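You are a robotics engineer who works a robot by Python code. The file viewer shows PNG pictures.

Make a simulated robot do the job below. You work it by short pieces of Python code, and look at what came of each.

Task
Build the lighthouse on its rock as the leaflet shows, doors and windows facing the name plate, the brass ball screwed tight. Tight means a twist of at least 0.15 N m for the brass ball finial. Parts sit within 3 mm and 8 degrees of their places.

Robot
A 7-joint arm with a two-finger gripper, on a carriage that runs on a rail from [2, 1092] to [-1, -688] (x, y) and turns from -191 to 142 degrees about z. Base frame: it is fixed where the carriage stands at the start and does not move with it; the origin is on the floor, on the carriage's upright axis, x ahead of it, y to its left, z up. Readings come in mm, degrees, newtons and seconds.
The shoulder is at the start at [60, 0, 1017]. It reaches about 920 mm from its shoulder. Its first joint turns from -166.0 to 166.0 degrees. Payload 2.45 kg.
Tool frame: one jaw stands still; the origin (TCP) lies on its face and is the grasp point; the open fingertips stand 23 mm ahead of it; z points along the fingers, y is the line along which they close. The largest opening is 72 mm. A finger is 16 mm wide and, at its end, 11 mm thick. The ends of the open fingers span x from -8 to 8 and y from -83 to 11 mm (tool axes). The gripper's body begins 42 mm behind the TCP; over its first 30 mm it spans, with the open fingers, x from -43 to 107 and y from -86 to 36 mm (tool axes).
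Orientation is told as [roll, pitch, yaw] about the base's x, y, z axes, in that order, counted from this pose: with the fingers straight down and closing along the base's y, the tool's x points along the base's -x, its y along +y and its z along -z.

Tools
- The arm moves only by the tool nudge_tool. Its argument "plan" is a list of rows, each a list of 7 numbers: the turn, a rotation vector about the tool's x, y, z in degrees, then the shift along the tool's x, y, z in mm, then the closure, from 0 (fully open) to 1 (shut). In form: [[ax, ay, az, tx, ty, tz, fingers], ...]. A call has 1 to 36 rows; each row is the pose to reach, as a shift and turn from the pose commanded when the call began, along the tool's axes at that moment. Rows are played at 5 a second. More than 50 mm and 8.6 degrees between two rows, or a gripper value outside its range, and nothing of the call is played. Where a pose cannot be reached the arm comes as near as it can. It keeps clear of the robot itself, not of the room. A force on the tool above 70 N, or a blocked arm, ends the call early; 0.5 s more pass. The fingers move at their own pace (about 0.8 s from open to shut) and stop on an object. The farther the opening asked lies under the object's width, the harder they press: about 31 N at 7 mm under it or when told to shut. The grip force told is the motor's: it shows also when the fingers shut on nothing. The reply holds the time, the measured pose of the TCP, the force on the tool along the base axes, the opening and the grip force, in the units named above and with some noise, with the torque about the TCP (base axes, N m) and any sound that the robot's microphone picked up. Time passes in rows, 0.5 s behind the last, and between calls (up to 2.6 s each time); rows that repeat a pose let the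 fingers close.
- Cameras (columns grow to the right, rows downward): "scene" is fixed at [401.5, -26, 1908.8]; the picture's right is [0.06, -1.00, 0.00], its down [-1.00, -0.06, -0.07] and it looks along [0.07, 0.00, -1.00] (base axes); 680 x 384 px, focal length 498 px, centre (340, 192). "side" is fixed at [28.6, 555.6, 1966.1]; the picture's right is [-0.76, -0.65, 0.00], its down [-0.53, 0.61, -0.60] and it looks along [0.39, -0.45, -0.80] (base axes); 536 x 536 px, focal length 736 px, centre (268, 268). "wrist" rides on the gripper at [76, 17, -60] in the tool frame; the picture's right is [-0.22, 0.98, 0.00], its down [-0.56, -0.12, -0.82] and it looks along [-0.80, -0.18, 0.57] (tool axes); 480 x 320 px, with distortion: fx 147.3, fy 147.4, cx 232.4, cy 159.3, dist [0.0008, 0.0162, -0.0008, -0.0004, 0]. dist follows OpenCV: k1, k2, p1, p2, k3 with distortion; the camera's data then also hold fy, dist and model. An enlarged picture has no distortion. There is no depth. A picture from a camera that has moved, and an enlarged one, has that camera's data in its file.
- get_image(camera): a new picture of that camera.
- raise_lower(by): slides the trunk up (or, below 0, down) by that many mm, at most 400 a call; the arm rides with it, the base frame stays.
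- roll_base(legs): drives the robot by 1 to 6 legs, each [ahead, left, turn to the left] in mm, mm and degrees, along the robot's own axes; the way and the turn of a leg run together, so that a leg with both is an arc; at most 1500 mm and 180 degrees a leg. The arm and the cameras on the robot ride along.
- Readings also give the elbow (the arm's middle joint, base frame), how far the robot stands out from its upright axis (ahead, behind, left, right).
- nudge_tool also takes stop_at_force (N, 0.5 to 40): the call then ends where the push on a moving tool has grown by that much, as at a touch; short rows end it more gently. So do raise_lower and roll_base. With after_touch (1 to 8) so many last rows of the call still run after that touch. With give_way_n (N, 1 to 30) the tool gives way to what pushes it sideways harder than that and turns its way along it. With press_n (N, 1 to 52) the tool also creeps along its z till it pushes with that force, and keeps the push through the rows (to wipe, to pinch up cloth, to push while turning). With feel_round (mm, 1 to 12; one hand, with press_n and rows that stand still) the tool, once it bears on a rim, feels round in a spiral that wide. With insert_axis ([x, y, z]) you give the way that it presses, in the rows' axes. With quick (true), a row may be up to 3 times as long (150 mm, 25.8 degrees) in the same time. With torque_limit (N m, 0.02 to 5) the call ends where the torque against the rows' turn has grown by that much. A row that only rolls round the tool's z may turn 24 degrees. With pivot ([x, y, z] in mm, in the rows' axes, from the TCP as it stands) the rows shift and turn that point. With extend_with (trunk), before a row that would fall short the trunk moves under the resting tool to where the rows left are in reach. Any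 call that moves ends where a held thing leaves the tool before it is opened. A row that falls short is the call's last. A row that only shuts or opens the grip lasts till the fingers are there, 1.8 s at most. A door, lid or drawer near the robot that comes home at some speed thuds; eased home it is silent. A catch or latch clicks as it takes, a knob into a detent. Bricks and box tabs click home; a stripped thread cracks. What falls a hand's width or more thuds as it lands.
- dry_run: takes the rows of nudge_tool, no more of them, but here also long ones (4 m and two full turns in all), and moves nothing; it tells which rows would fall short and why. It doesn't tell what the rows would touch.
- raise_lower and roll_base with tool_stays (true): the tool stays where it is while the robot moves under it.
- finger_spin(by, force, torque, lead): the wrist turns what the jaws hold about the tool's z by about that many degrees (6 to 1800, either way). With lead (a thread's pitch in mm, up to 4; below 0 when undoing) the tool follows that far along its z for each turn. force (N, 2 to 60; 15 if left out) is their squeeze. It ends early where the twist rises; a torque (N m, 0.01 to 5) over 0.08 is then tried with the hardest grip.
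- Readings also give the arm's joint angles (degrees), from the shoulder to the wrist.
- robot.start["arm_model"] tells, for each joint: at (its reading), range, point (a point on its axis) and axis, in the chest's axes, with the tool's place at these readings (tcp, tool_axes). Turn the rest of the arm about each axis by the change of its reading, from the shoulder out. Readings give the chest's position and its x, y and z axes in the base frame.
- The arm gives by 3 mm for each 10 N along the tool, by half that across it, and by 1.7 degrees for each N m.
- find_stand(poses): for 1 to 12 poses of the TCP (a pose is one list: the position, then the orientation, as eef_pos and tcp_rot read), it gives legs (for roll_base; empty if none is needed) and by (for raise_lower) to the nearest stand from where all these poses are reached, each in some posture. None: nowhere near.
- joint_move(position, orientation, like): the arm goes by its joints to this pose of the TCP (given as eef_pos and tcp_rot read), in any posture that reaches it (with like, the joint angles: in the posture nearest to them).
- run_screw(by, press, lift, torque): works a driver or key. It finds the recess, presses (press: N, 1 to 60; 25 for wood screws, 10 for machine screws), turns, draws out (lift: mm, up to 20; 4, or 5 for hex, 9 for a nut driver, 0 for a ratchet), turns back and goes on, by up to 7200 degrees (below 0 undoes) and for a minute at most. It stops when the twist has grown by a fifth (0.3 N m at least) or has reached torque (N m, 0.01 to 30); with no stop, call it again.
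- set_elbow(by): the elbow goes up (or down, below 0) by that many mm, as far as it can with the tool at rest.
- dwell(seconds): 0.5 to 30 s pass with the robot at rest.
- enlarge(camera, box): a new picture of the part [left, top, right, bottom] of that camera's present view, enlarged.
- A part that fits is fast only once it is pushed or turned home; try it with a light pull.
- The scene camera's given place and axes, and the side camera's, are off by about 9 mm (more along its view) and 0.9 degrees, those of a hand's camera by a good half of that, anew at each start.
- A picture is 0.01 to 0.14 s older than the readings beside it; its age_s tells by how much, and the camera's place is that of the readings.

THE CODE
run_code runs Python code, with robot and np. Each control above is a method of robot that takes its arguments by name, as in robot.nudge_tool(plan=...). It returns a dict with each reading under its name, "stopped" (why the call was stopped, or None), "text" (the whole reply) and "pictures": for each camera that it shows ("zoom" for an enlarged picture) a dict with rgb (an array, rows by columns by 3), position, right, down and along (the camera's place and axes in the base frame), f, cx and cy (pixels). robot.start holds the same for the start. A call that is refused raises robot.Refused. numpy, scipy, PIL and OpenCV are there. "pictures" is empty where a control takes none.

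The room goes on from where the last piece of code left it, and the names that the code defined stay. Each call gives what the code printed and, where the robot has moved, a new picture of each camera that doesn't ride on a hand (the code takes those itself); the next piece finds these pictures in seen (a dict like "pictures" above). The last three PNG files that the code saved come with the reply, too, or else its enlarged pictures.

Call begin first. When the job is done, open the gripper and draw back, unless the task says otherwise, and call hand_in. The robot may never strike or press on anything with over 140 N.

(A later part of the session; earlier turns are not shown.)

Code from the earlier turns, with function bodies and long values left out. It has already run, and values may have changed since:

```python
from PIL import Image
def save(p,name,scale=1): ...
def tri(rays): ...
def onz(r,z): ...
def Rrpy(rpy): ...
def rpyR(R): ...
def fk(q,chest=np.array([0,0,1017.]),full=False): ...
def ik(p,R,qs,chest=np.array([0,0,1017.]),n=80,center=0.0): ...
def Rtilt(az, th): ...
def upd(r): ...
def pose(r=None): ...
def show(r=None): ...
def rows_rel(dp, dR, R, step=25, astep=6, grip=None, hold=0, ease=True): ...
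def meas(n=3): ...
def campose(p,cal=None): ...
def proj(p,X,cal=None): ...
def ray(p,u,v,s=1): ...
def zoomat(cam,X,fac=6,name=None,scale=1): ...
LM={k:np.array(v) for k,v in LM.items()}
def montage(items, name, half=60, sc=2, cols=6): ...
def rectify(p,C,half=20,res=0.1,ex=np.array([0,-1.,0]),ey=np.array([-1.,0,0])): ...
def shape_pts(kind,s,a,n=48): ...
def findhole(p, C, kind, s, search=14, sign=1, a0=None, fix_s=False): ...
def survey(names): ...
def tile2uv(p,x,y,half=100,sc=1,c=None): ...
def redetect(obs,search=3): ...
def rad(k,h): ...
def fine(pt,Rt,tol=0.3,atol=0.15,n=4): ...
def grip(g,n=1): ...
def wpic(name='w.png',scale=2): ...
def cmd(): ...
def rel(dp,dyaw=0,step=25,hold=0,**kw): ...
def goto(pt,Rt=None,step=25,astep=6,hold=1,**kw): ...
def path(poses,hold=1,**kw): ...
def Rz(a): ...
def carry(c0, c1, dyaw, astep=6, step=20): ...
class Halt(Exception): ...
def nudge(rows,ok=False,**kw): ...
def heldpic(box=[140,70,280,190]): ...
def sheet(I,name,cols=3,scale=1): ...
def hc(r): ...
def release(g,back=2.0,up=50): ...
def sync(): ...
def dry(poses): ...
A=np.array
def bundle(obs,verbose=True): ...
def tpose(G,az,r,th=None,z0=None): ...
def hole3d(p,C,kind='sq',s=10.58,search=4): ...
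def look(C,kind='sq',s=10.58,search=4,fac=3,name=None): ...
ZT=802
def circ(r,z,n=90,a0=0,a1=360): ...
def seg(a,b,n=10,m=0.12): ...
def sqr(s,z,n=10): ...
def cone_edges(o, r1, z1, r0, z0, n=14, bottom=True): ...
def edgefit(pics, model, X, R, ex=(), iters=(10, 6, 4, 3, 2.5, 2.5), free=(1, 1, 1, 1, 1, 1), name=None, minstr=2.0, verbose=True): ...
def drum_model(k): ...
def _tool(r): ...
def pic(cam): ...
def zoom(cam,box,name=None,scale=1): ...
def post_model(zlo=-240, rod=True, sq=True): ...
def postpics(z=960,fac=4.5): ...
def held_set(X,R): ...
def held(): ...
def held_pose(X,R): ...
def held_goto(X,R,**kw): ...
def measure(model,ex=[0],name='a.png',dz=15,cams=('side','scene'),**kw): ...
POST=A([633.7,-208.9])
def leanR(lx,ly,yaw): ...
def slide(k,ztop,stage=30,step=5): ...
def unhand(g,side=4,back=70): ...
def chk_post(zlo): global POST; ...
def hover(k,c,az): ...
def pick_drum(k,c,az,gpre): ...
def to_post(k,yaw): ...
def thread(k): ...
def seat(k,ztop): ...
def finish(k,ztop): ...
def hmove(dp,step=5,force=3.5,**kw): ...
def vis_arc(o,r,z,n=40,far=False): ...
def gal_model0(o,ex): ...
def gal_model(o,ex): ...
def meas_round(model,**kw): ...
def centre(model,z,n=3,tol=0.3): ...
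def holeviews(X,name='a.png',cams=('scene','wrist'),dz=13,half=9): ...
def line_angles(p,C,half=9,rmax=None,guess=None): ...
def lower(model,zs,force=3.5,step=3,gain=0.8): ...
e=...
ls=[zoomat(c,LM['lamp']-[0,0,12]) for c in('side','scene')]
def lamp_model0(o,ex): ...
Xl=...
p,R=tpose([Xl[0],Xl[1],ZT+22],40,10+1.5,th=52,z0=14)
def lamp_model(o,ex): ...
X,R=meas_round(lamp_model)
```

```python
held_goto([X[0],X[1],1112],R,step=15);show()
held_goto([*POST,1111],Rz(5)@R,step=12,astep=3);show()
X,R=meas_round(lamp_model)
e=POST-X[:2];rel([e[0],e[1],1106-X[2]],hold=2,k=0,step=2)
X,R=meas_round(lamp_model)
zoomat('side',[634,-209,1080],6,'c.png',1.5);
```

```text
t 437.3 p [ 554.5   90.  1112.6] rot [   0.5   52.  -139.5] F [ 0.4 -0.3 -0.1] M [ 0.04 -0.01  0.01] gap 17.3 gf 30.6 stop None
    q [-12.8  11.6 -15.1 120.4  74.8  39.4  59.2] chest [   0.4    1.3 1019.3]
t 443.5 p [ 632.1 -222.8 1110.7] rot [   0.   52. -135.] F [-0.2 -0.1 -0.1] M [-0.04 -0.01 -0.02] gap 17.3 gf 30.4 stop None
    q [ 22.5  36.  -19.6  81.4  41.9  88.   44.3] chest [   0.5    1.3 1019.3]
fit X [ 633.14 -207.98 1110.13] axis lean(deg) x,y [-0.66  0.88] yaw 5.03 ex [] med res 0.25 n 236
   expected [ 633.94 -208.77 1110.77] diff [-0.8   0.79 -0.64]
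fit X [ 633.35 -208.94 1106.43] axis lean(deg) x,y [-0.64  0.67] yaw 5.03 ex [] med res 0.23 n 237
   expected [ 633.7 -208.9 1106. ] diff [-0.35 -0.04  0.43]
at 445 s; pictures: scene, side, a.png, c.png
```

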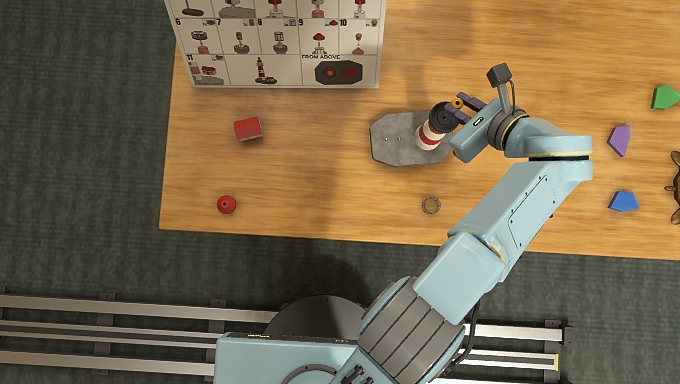

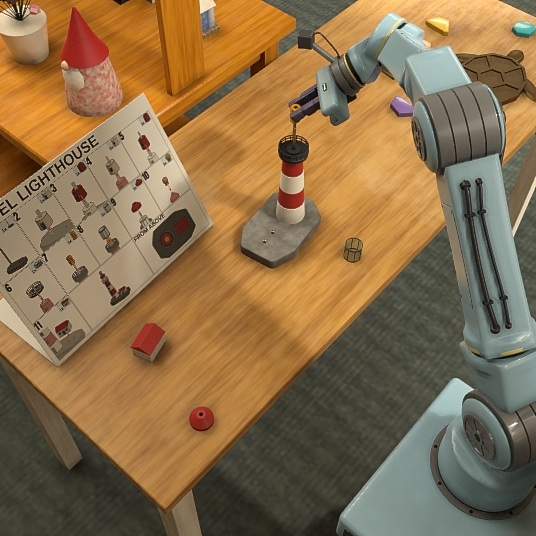

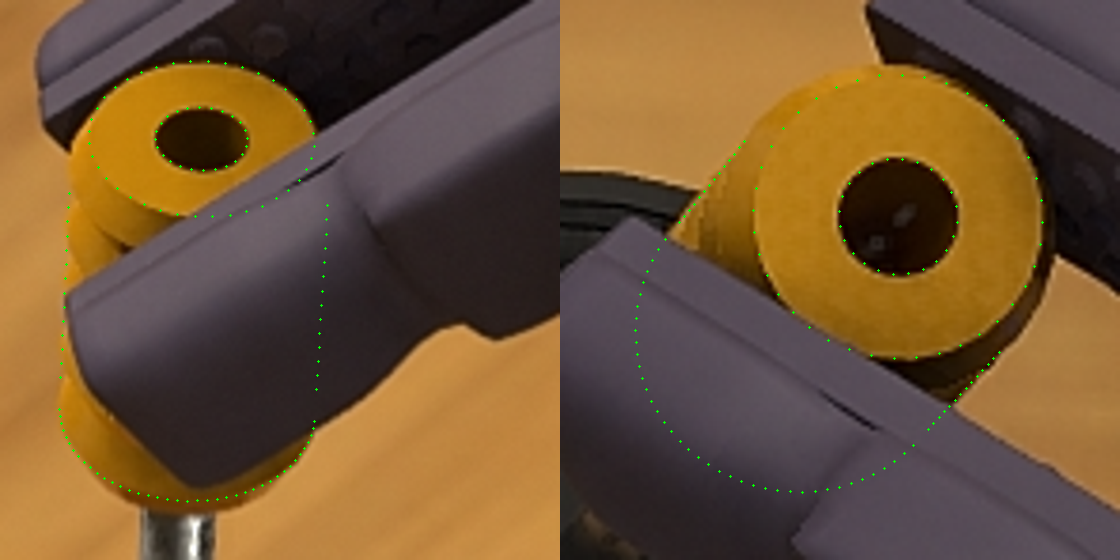

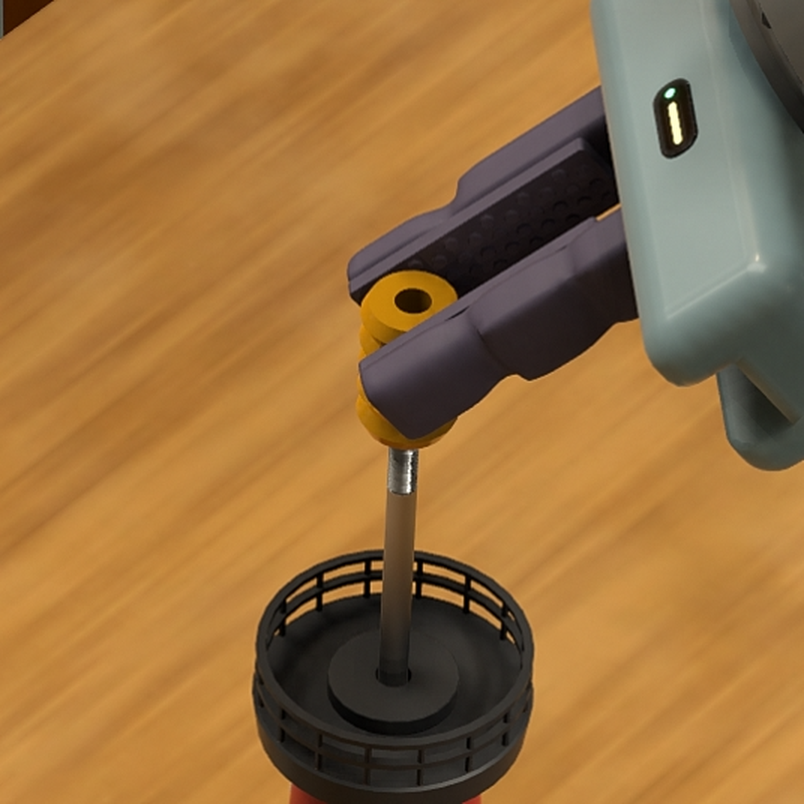

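```python
ok=lower(lamp_model,[1094,1080,1062,1045],step=2.5,gain=0.6)
if ok:
    X,R=held();e=(POST-X[:2])*0.5
    r=hmove([e[0],e[1],-9],step=1.5,force=4);X,R=meas_round(lamp_model)
zoomat('side',[634,-209,1040],6,'c.png',1.5);
```

```text
t 447.0 p [ 631.8 -223.1 1094.2] rot [   0.2   52.1 -134.6] F [0.4 0.4 0.3] M [-0.01  0.   -0.01] gap 17.3 gf 30.9 stop None
    q [ 22.9  37.2 -19.1  82.3  42.8  87.2  42.5] chest [   0.4    1.3 1019.3]
fit X [ 633.71 -208.83 1093.87] axis lean(deg) x,y [-0.56  0.14] yaw 5.02 ex [] med res 0.33 n 234
   expected [ 633.56 -208.92 1094.  ] diff [ 0.15  0.08 -0.13]
t 449.2 p [ 633.4 -224.1 1080.6] rot [   0.2   52.1 -134.6] F [-0.3 -0.5  0.6] M [0.01 0.01 0.03] gap 17.3 gf 30.9 stop None
    q [ 22.   38.2 -20.6  83.3  44.3  87.2  40.6] chest [   0.4    1.3 1019.5]
fit X [ 633.97 -209.14 1080.71] axis lean(deg) x,y [-0.11 -0.28] yaw 5.02 ex [] med res 0.38 n 238
   expected [ 633.7  -208.87 1080.  ] diff [ 0.26 -0.26  0.71]
t 451.8 p [ 633.4 -223.2 1063. ] rot [   0.2   52.1 -134.6] F [ 0.   0.9 -0.3] M [-0.04  0.03 -0.02] gap 17.3 gf 30.3 stop None
    q [ 22.2  39.4 -20.2  84.6  45.9  85.7  38.8] chest [   0.4    1.3 1019.5]
fit X [ 634.32 -209.09 1061.47] axis lean(deg) x,y [ 0.56 -1.09] yaw 5.03 ex [] med res 0.62 n 238
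   expected [ 633.81 -208.99 1062.  ] diff [ 0.51 -0.09 -0.53]
t 454.2 p [ 632.4 -225.3 1045.4] rot [   0.2   52.1 -134.6] F [-0.9  0.6  0.1] M [ 0.03 -0.01 -0.03] gap 17.3 gf 30.8 stop None
    q [ 22.4  40.4 -19.8  85.9  47.1  84.5  37.1] chest [   0.4    1.3 1019.5]
fit X [ 633.22 -209.26 1045.62] axis lean(deg) x,y [-0.9   0.66] yaw 5.02 ex [] med res 0.36 n 237
   expected [ 633.95 -208.98 1045.  ] diff [-0.73 -0.29  0.62]
STOPPED: stopped in row 9: the force on the tool changed by as much as was asked; the commanded pose now lies on the row's line, as far along as the tool got
t 456.5 p [ 631.3 -223.2 1038.9] rot [   0.2   52.1 -134.6] F [-0.8 -0.7  0.1] M [-0.01 -0.02  0.02] gap 17.3 gf 30.4 stop stopped in row 9: the force on the tool changed by as much as was asked; the commanded pose now lies on the row's line, as far along as the tool got
    q [ 22.5  40.8 -19.6  86.3  47.7  84.   36.5] chest [   0.4    1.3 1019.4]
fit X [ 633.25 -208.78 1038.84] axis lean(deg) x,y [-1.01  0.59] yaw 5.25 ex [] med res 0.39 n 245
   expected [ 632.37 -208.85 1039.2 ] diff [ 0.89  0.07 -0.36]
at 457 s; pictures: scene, side, a.png, c.png
```

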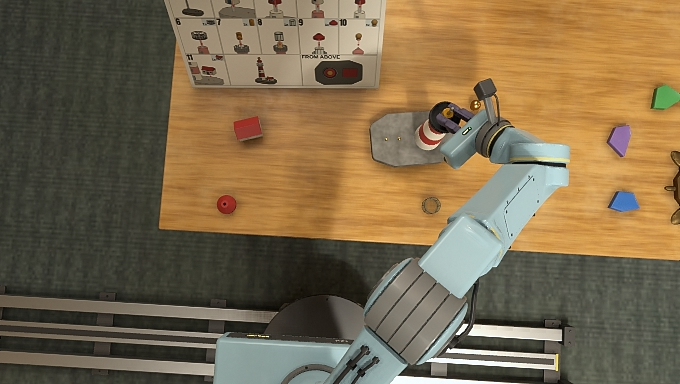

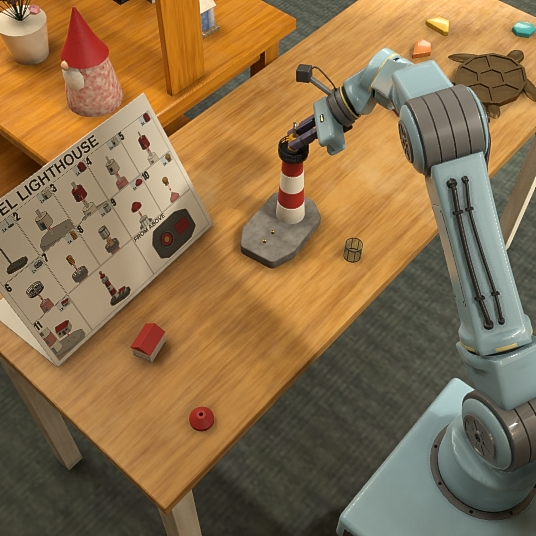

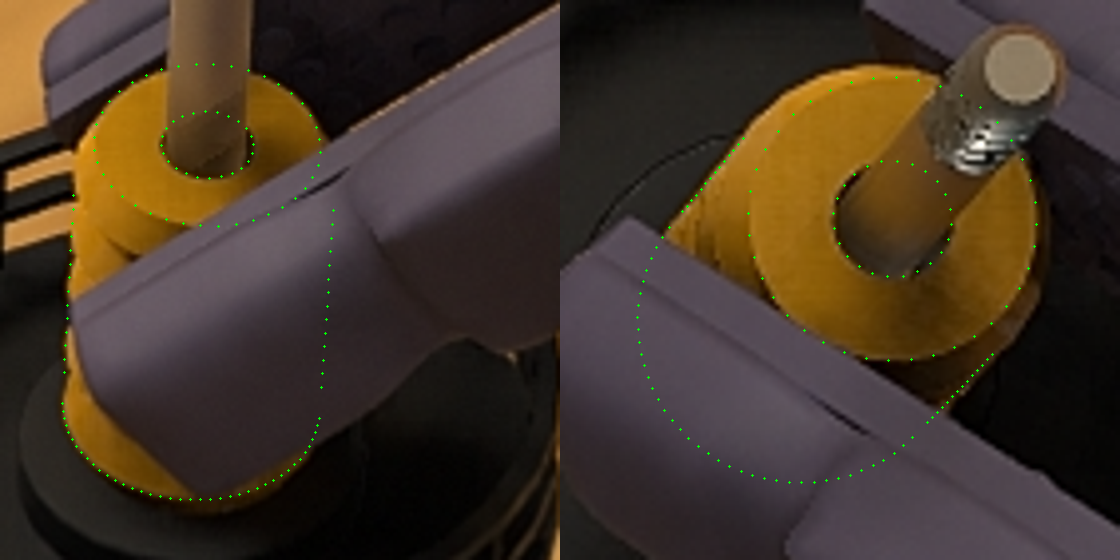

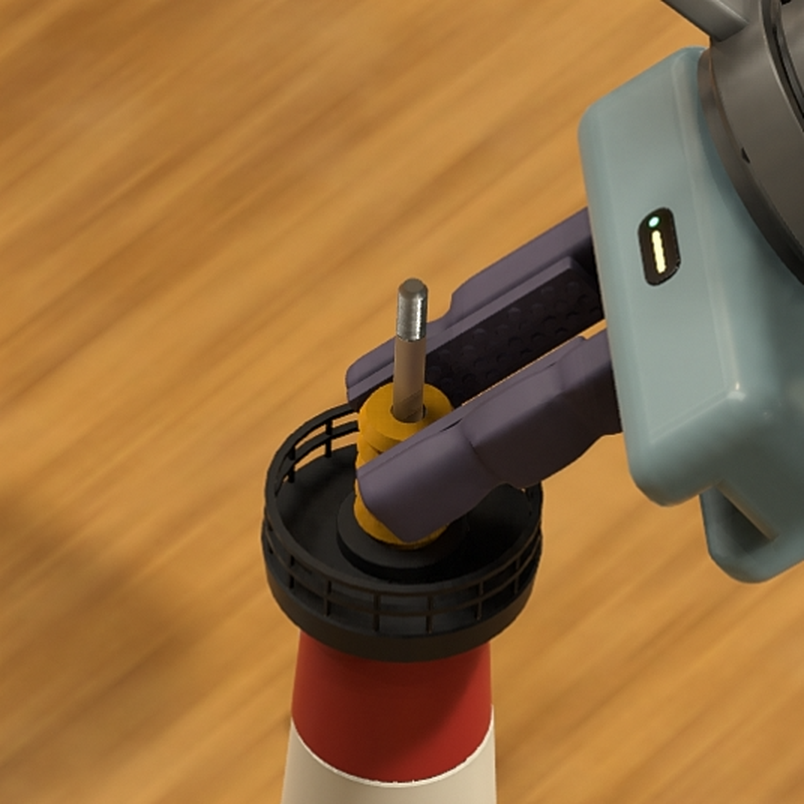

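```python
unhand(0.62,side=3)
rel([-70,-30,0])
goto([470,-330,1000],Rtilt(20,52));show()
G0=A([485.2,-224.3,836.])
gl=[zoomat(c,G0-[0,0,15]) for c in('side','scene')]
save(gl[0],'a.png',1.6);save(gl[1],'b.png',1.6)
pic('wrist');gw=zoomat('wrist',G0-[0,0,15],5,'c.png',2)
```

```text
t 461.1 p [ 593.9 -263.5 1081.2] rot [   0.3   52.1 -134.5] F [-0.2  0.1 -0.4] M [-0.03  0.03 -0.01] gap 27.1 gf 0.1 stop None
    q [ 27.7  37.3 -20.   84.6  40.3  91.5  35.5] chest [   0.3    1.3 1019.5]
t 464.8 p [ 470.  -331.3 1000.5] rot [   0.3   52.  -160. ] F [1.1 0.  0.4] M [-0.01  0.01  0.01] gap 27.1 gf 0.1 stop None
    q [ 34.4  33.6 -26.3 111.7  62.3  75.5  23.8] chest [   0.4    1.3 1019.5]
at 465 s; pictures: scene, side, a.png, b.png, c.png
```

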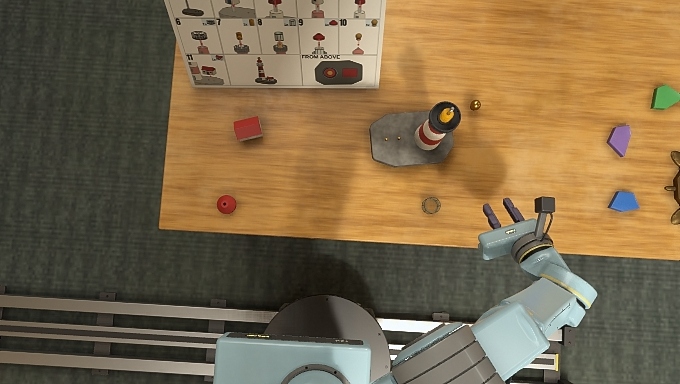

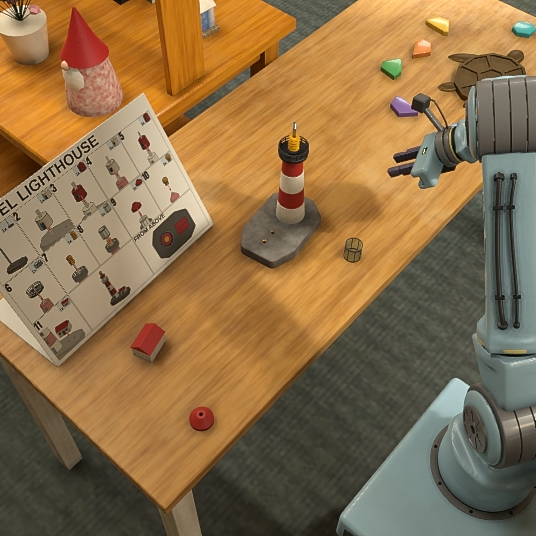

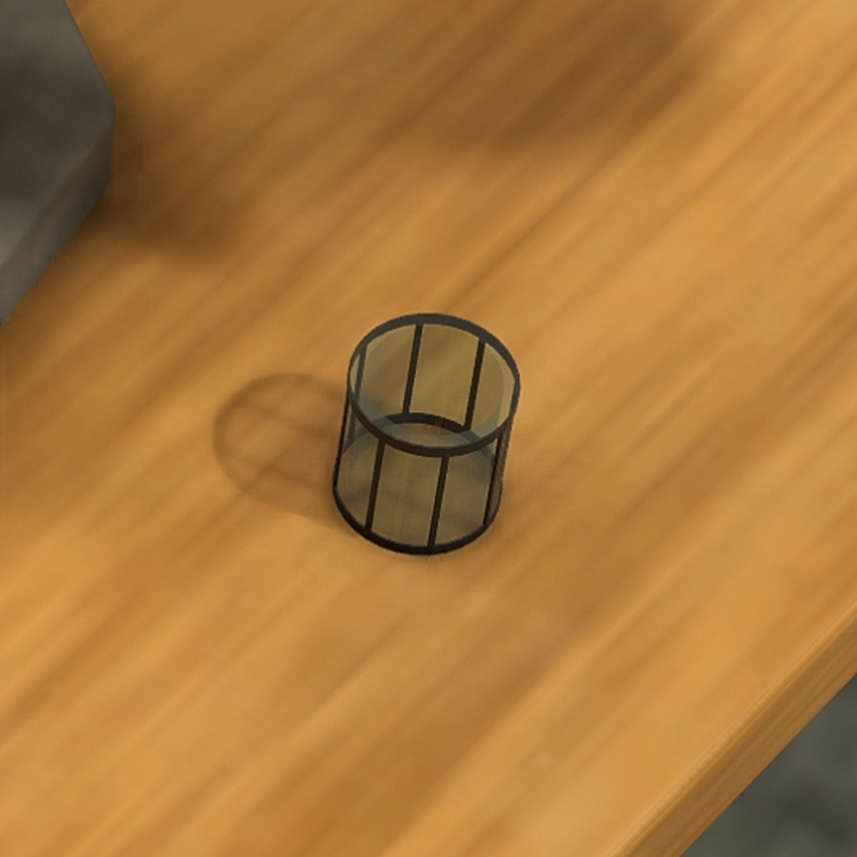

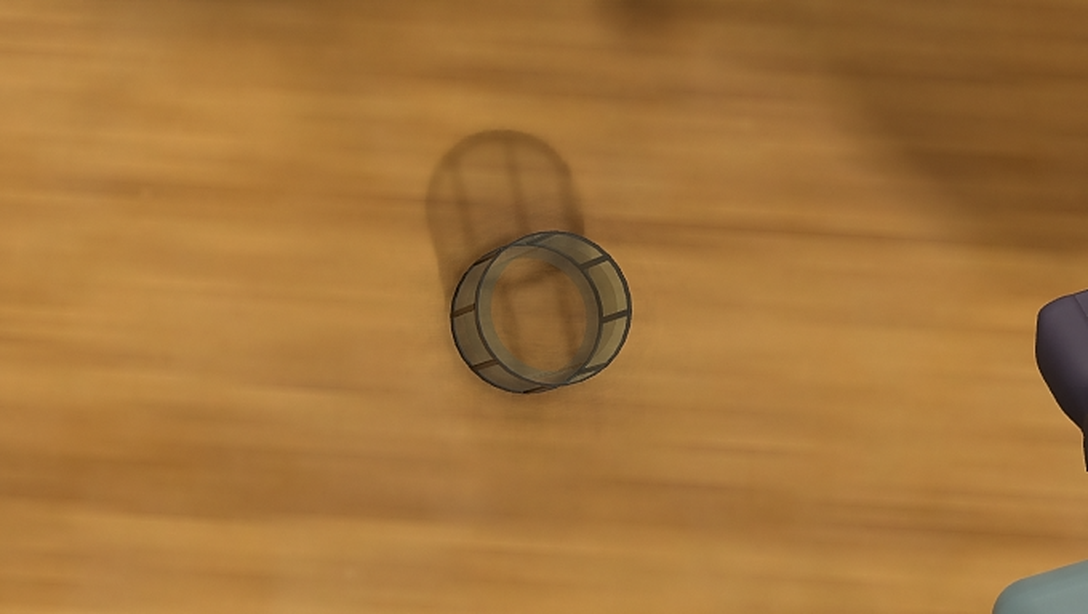

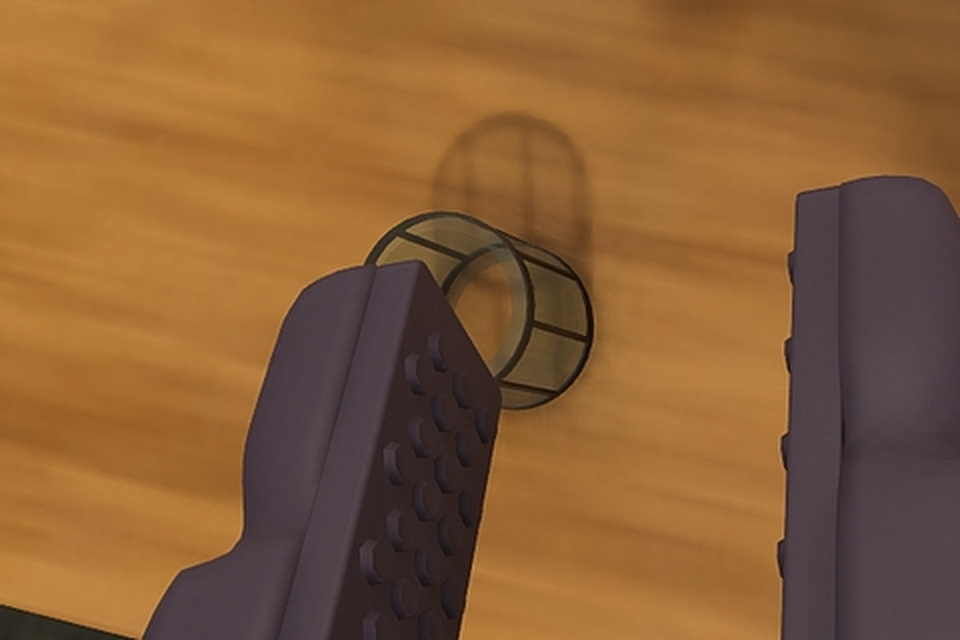

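```python
def glass_model0(o,ex):
    r,h=A([17.4,35])+ex
    return [vis_arc(o,r,0,60,far=True),vis_arc(o,r,-h,50)]+cone_edges(o,r-0.1,-3,r-0.1,-h+3,n=10,bottom=False)
Xs,Rs,exs=edgefit(gl,glass_model0,G0,np.eye(3),ex=[0,0],iters=(6,4,3,2.5,2),free=(1,1,1,0,0,0),name='a.png',minstr=2.0)
GR,GH=A([17.4,35])+exs;print(GR,GH)
def glass_model(o,ex): return glass_model0(o,exs)
grip(0.3)
p,R=tpose([Xs[0],Xs[1],ZT+27.5],25,GR+1.2,th=52,z0=14)
dry([(p,R),(p+[0,0,290],R),tpose([*POST,1105],45,17,52,14),tpose([*POST,1030],45,17,52,14)])
goto(p+[0,0,80],R);goto(p+[0,0,28],R);show()
pic('wrist');gw=zoomat('wrist',Xs-[0,0,10],3.5)
X_,_,_=edgefit([gw],glass_model,Xs,np.eye(3),iters=(14,8,4,3,2),free=(1,1,0,0,0,0),name='b.png');print('tool',gw['tool'][1].T@(X_-gw['tool'][0]))
```

```text
fit X [ 484.5  -223.61  837.92] axis lean(deg) x,y [0. 0.] yaw 0.00 ex [-0.08  0.52] med res 0.17 n 265
17.32473434790783 35.520344011712055
every row is in reach
t 468.5 p [ 483.1 -243.9  866.4] rot [  -0.1   52.1 -155.1] F [ 0.3 -0.3  0. ] M [ 0.    0.   -0.01] gap 50.1 gf 0.0 stop None
    q [ 31.5  45.9 -18.8 122.3  80.8  72.4  -0.4] chest [   0.4    1.3 1019.5]
fit X [ 484.97 -223.9   837.92] axis lean(deg) x,y [0. 0.] yaw 0.00 ex [] med res 0.13 n 85
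tool [-16.55 -18.11  25.12]
at 468 s; pictures: scene, side, a.png, b.png
```

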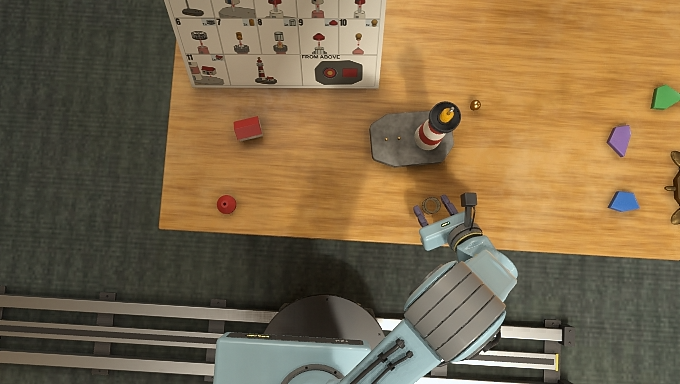

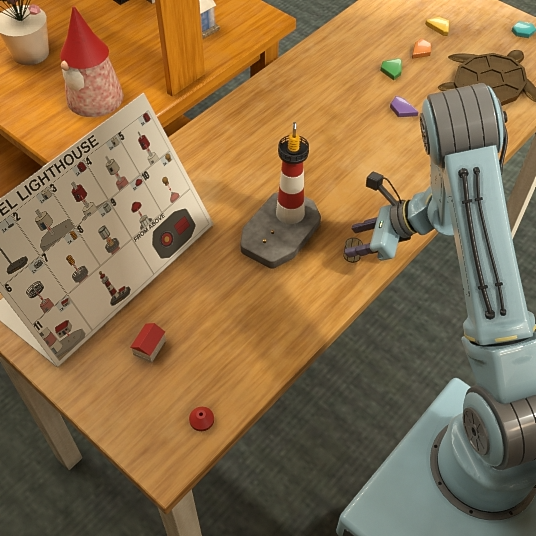

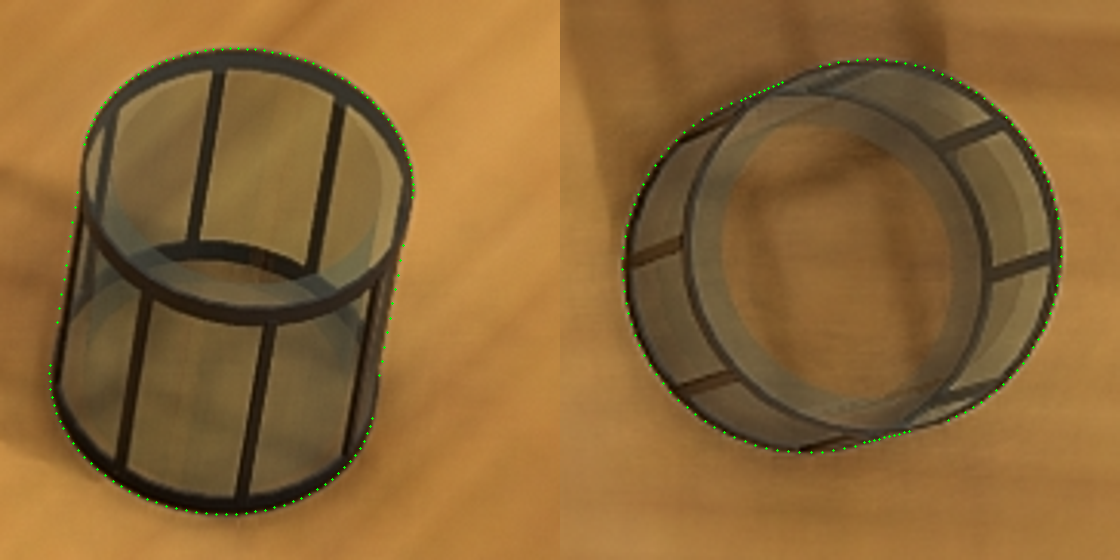

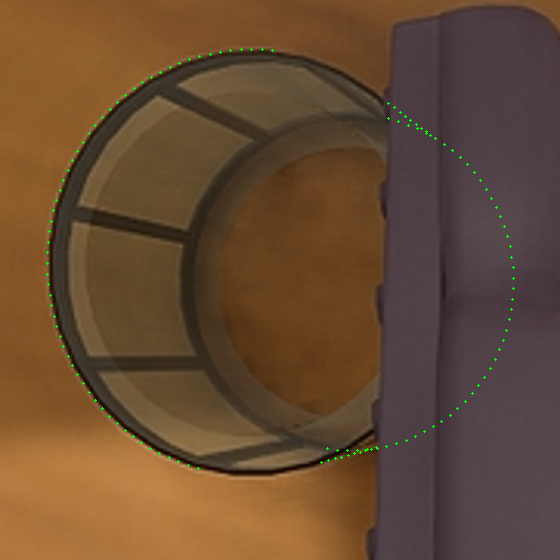

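```python
goto(p+R[:,1]*0.7+[0,0,28],R);goto(p+R[:,1]*0.7,R,step=4,stop_at_force=3.5);show()
grip(0.46);grip(0.61,3);show()
held_set(Xs+cmd()[1][:,1]*2.2,np.eye(3))
rel([0,0,8],step=4,hold=1);upd(robot.dwell(seconds=2));show()
X,R=meas_round(glass_model)
pic('wrist');zoomat('wrist',X-[0,0,10],3.5,'b.png',2);
```

```text
t 471.3 p [ 484.4 -246.2  838.9] rot [  -0.2   52.1 -155.2] F [ 1.4 -0.8  0.7] M [ 0.   -0.02  0.01] gap 50.1 gf 0.0 stop None
    q [ 32.3  49.9 -17.8 121.3  83.   73.1  -4. ] chest [   0.4    1.3 1019.5]
t 473.1 p [ 484.3 -246.1  838.9] rot [  -0.2   52.1 -155.2] F [-0.1  1.  -0.5] M [ 0.03 -0.02  0.  ] gap 32.8 gf 18.7 stop None
    q [ 32.3  49.9 -17.8 121.3  82.9  73.1  -4. ] chest [   0.4    1.3 1019.5]
t 475.8 p [ 482.3 -246.8  845.8] rot [  -0.2   52.1 -155.2] F [-0.5  0.3 -0.9] M [0.02 0.   0.01] gap 32.8 gf 18.2 stop None
    q [ 32.1  48.8 -18.1 121.7  82.3  73.   -3.1] chest [   0.4    1.3 1019.5]
fit X [ 485.28 -226.17  845.18] axis lean(deg) x,y [0.3 0.1] yaw -0.03 ex [] med res 0.26 n 245
   expected [ 485.18 -225.83  845.82] diff [ 0.09 -0.34 -0.64]
at 476 s; pictures: scene, side, a.png, b.png
```

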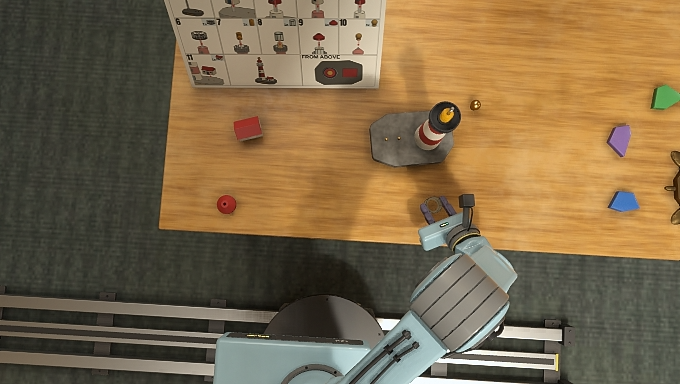

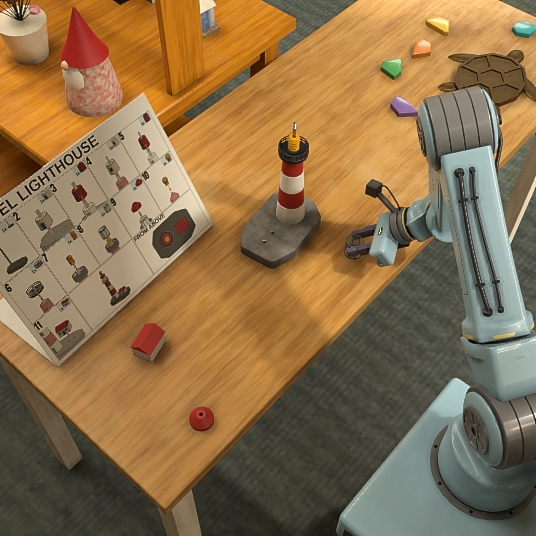

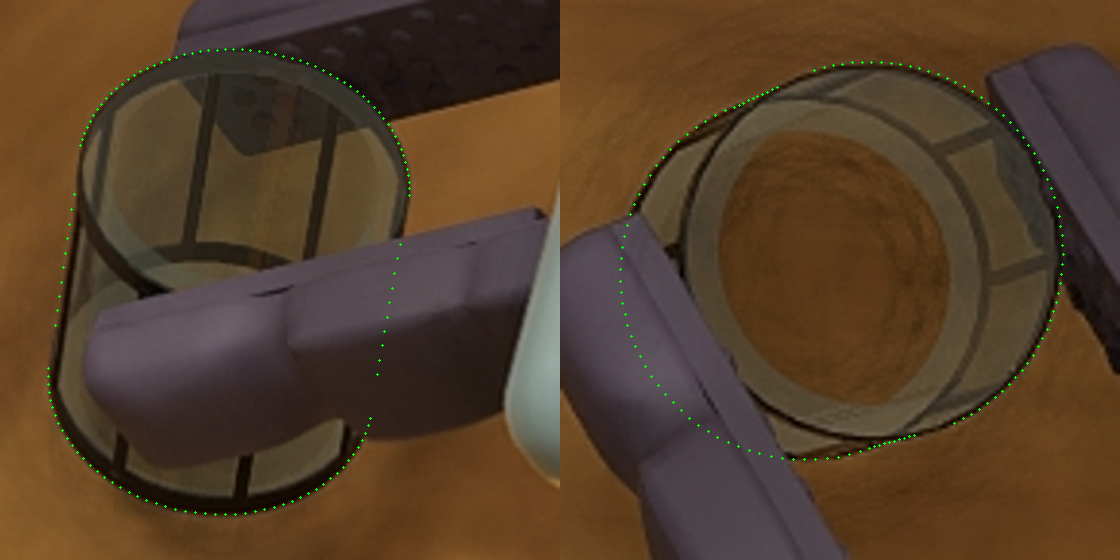

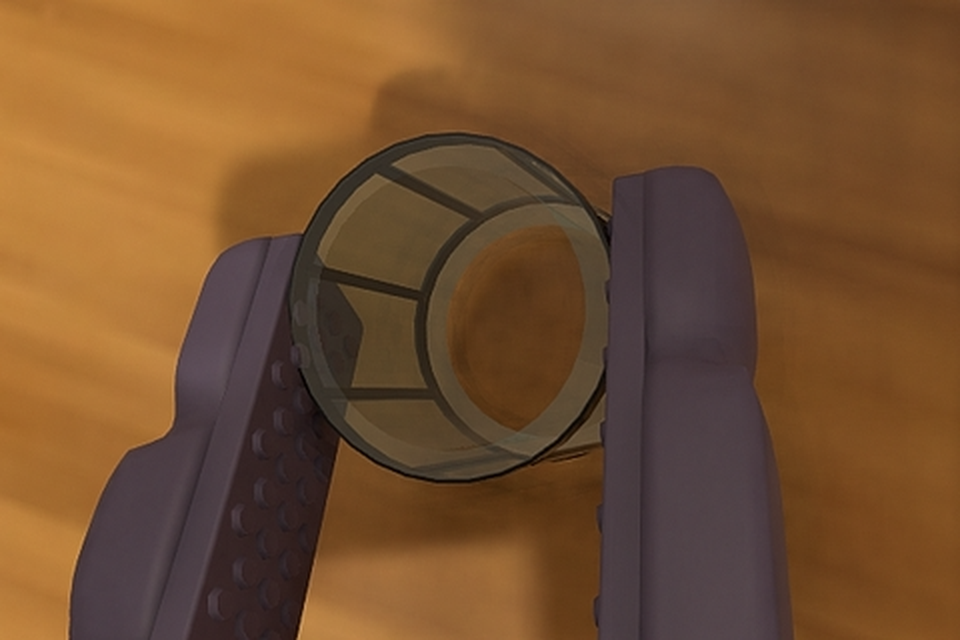

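```python
def crop(p,box,sc):
    return np.asarray(Image.fromarray(p['rgb'].astype(np.uint8)).crop(box).resize((int((box[2]-box[0])*sc),int((box[3]-box[1])*sc)),Image.BICUBIC))
a=zoom('scene',[225,0,338,64]);Image.fromarray(crop(a,(250,165,620,330),3.6)).save('a.png')
b=zoom('side',[58,195,147,284]);Image.fromarray(crop(b,(60,60,480,480),2.4)).save('b.png')
c=zoom('scene',[225,30,338,94]);Image.fromarray(crop(c,(180,140,330,330),5)).save('c.png')
```

```text
at 476 s; pictures: a.png, b.png, c.png
```

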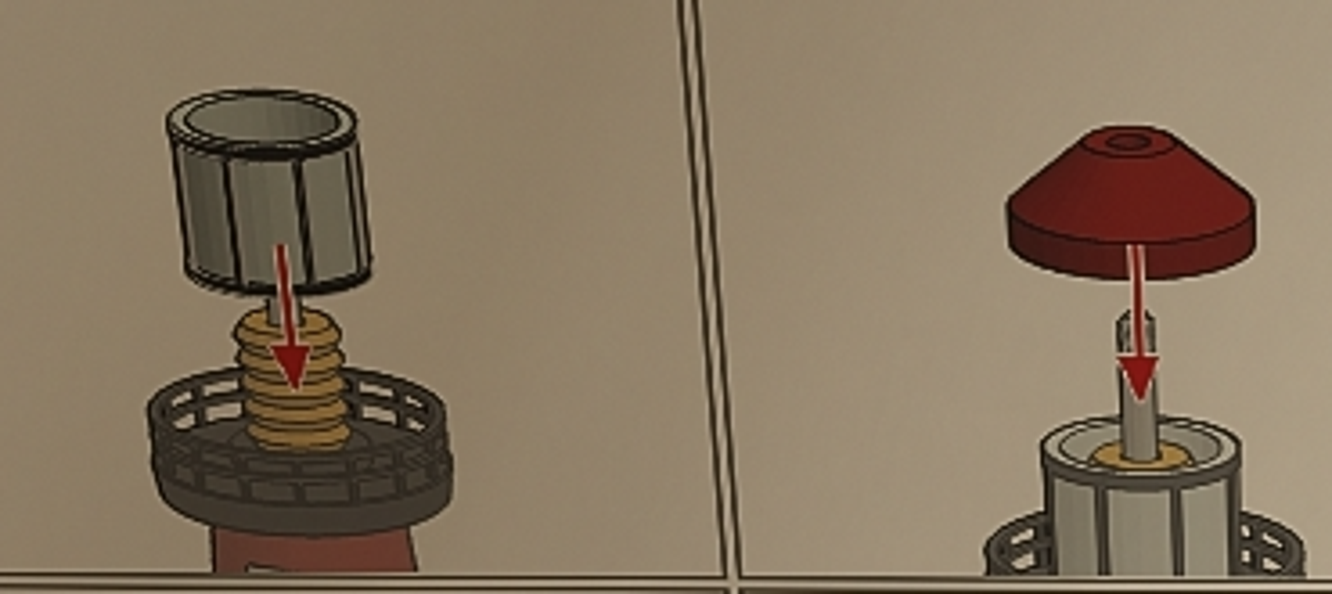

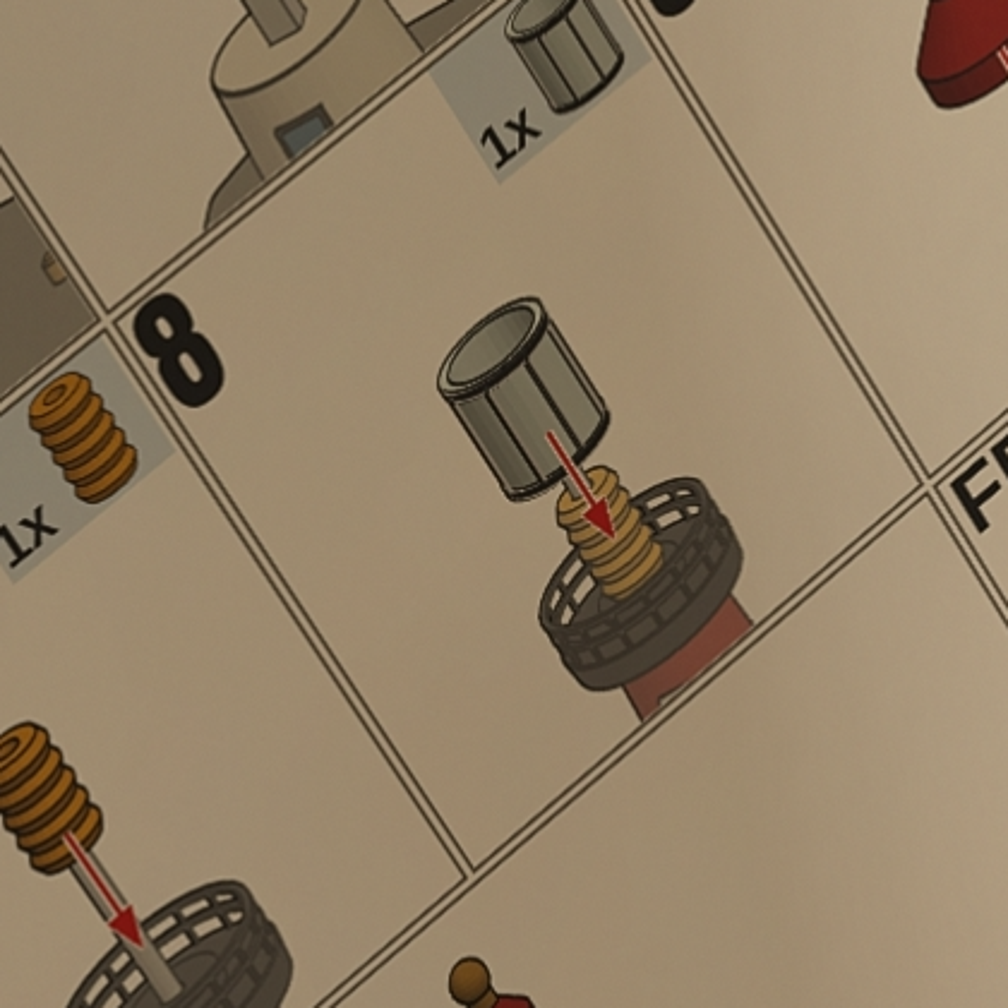

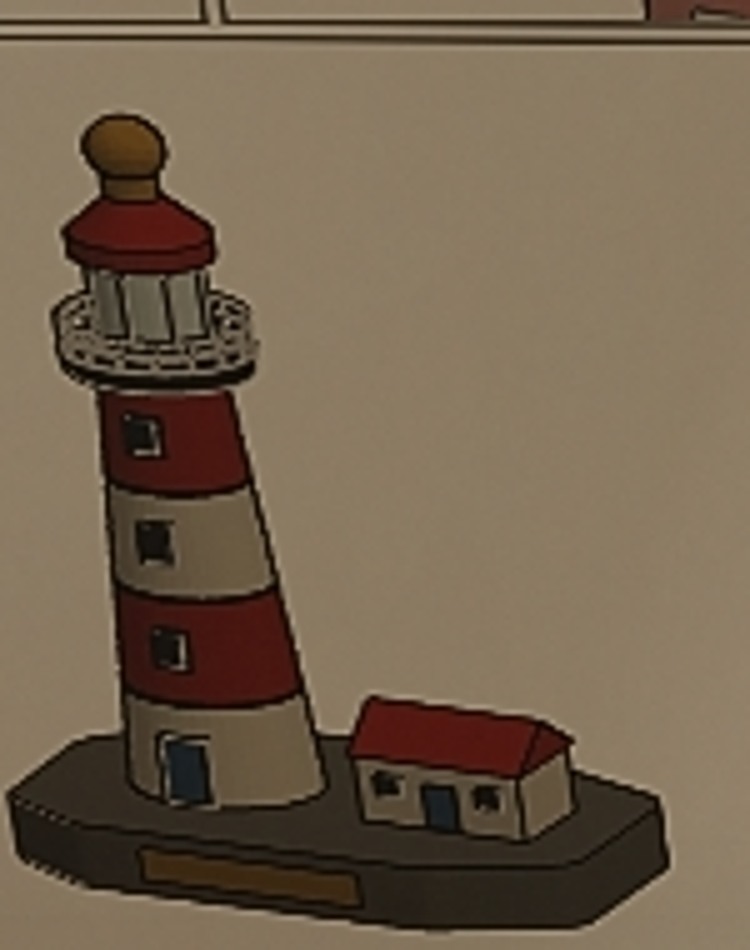

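```python
held_goto([X[0],X[1],1117],R,step=15);show()
held_goto([*POST,1116],Rz(13),step=12,astep=3);show()
X,R=meas_round(glass_model)
e=POST-X[:2];rel([e[0],e[1],1112-X[2]],hold=2,k=0,step=2)
X,R=meas_round(glass_model)
if np.linalg.norm(POST-X[:2])<1.5: print(lower(glass_model,[1082,1062,1049],step=3,gain=0.7))
zoomat('side',[634,-209,1040],6,'c.png',1.5);
```

```text
t 480.3 p [ 483.4 -246.4 1116.7] rot [  -0.2   52.1 -155.2] F [-0.2  0.7 -0.8] M [ 0.02  0.04 -0.04] gap 32.8 gf 18.1 stop None
    q [ 24.1  17.2 -27.1 112.7  51.6  73.   42.3] chest [   0.4    1.2 1019.5]
t 483.6 p [ 636.4 -228.9 1118.4] rot [   0.    52.4 -142.1] F [-0.5  0.5  0.3] M [-0.04  0.02  0.01] gap 32.8 gf 18.6 stop None
    q [ 21.2  34.6 -21.2  83.4  46.8  82.   49.8] chest [   0.4    1.3 1019.5]
fit X [ 634.13 -208.57 1116.34] axis lean(deg) x,y [-0.3   0.35] yaw 12.96 ex [] med res 0.22 n 232
   expected [ 633.98 -208.94 1116.69] diff [ 0.15  0.37 -0.35]
fit X [ 633.29 -208.39 1112.62] axis lean(deg) x,y [-0.49  0.37] yaw 12.96 ex [] med res 0.23 n 231
   expected [ 633.7 -208.9 1112. ] diff [-0.41  0.51  0.62]
t 488.3 p [ 637.1 -228.6 1082.7] rot [   0.    52.4 -142.1] F [-0.7  0.1 -0.1] M [0.01 0.01 0.  ] gap 32.8 gf 18.2 stop None
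    q [ 21.7  36.4 -20.2  86.5  50.   79.2  46. ] chest [   0.4    1.3 1019.5]
fit X [ 633.69 -208.41 1081.72] axis lean(deg) x,y [-0.33  0.34] yaw 12.96 ex [] med res 0.28 n 230
   expected [ 633.58 -208.75 1082.  ] diff [ 0.12  0.33 -0.28]
t 490.7 p [ 635.6 -229.5 1063.2] rot [   0.    52.4 -142.1] F [ 0.   0.5 -1.3] M [-0.02 -0.03  0.02] gap 32.8 gf 18.5 stop None
    q [ 22.   37.7 -19.7  87.8  51.7  77.9  43.8] chest [   0.4    1.3 1019.5]
fit X [ 633.81 -209.02 1061.74] axis lean(deg) x,y [-0.68  0.65] yaw 12.96 ex [] med res 0.35 n 231
   expected [ 633.7  -208.75 1062.  ] diff [ 0.11 -0.26 -0.26]
t 492.7 p [ 634.4 -229.4 1050.3] rot [   0.    52.4 -142.1] F [ 0.9 -0.3  0.4] M [-0.01  0.02 -0.02] gap 32.8 gf 18.1 stop None
    q [ 22.3  38.5 -19.3  88.7  52.9  77.1  42.3] chest [   0.4    1.3 1019.5]
fit X [ 633.25 -209.18 1049.53] axis lean(deg) x,y [-0.13 -0.17] yaw 12.96 ex [] med res 0.30 n 239
   expected [ 633.73 -208.94 1049.  ] diff [-0.48 -0.24  0.53]
True
at 493 s; pictures: scene, side, a.png, c.png
```

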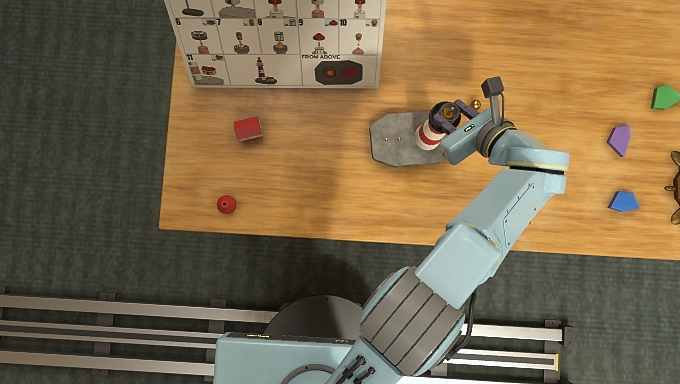

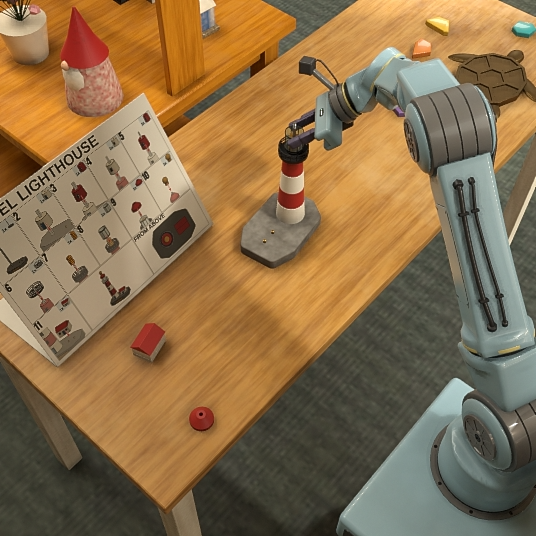

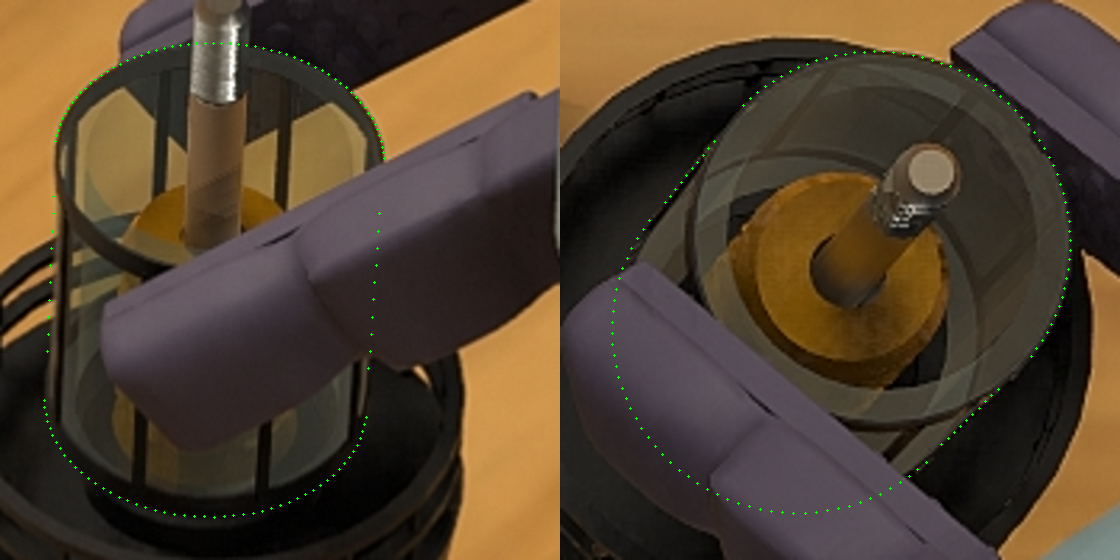

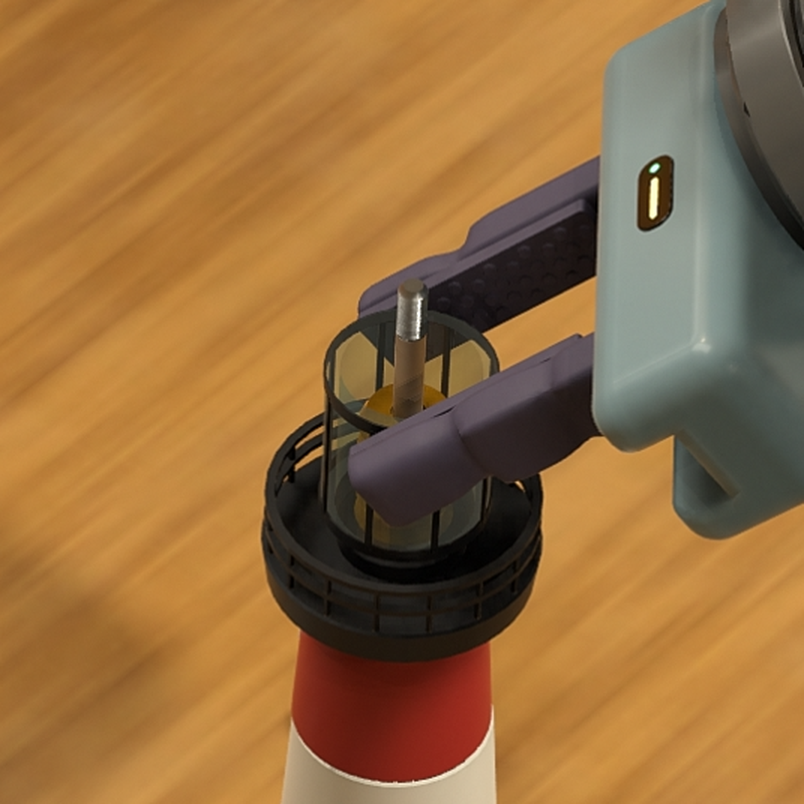

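```python
r=hmove([0.1,0.15,-12],step=1.2,force=3.5);X,R=meas_round(glass_model)
zoomat('side',[634,-209,1030],6,'c.png',1.5);
```

```text
STOPPED: stopped in row 12: the force on the tool changed by as much as was asked; the commanded pose now lies on the row's line, as far along as the tool got
t 495.6 p [ 635.4 -230.6 1041.4] rot [  -0.1   52.4 -142.2] F [-0.1 -1.   0.4] M [0.   0.02 0.03] gap 32.8 gf 18.5 stop stopped in row 12: the force on the tool changed by as much as was asked; the commanded pose now lies on the row's line, as far along as the tool got
    q [ 22.4  39.1 -19.   89.3  53.6  76.6  41.4] chest [   0.4    1.3 1019.4]
fit X [ 633.11 -208.92 1040.32] axis lean(deg) x,y [-1.11  1.46] yaw 12.91 ex [] med res 0.39 n 230
   expected [ 632.76 -209.96 1040.65] diff [ 0.35  1.04 -0.33]
at 496 s; pictures: scene, side, a.png, c.png
```

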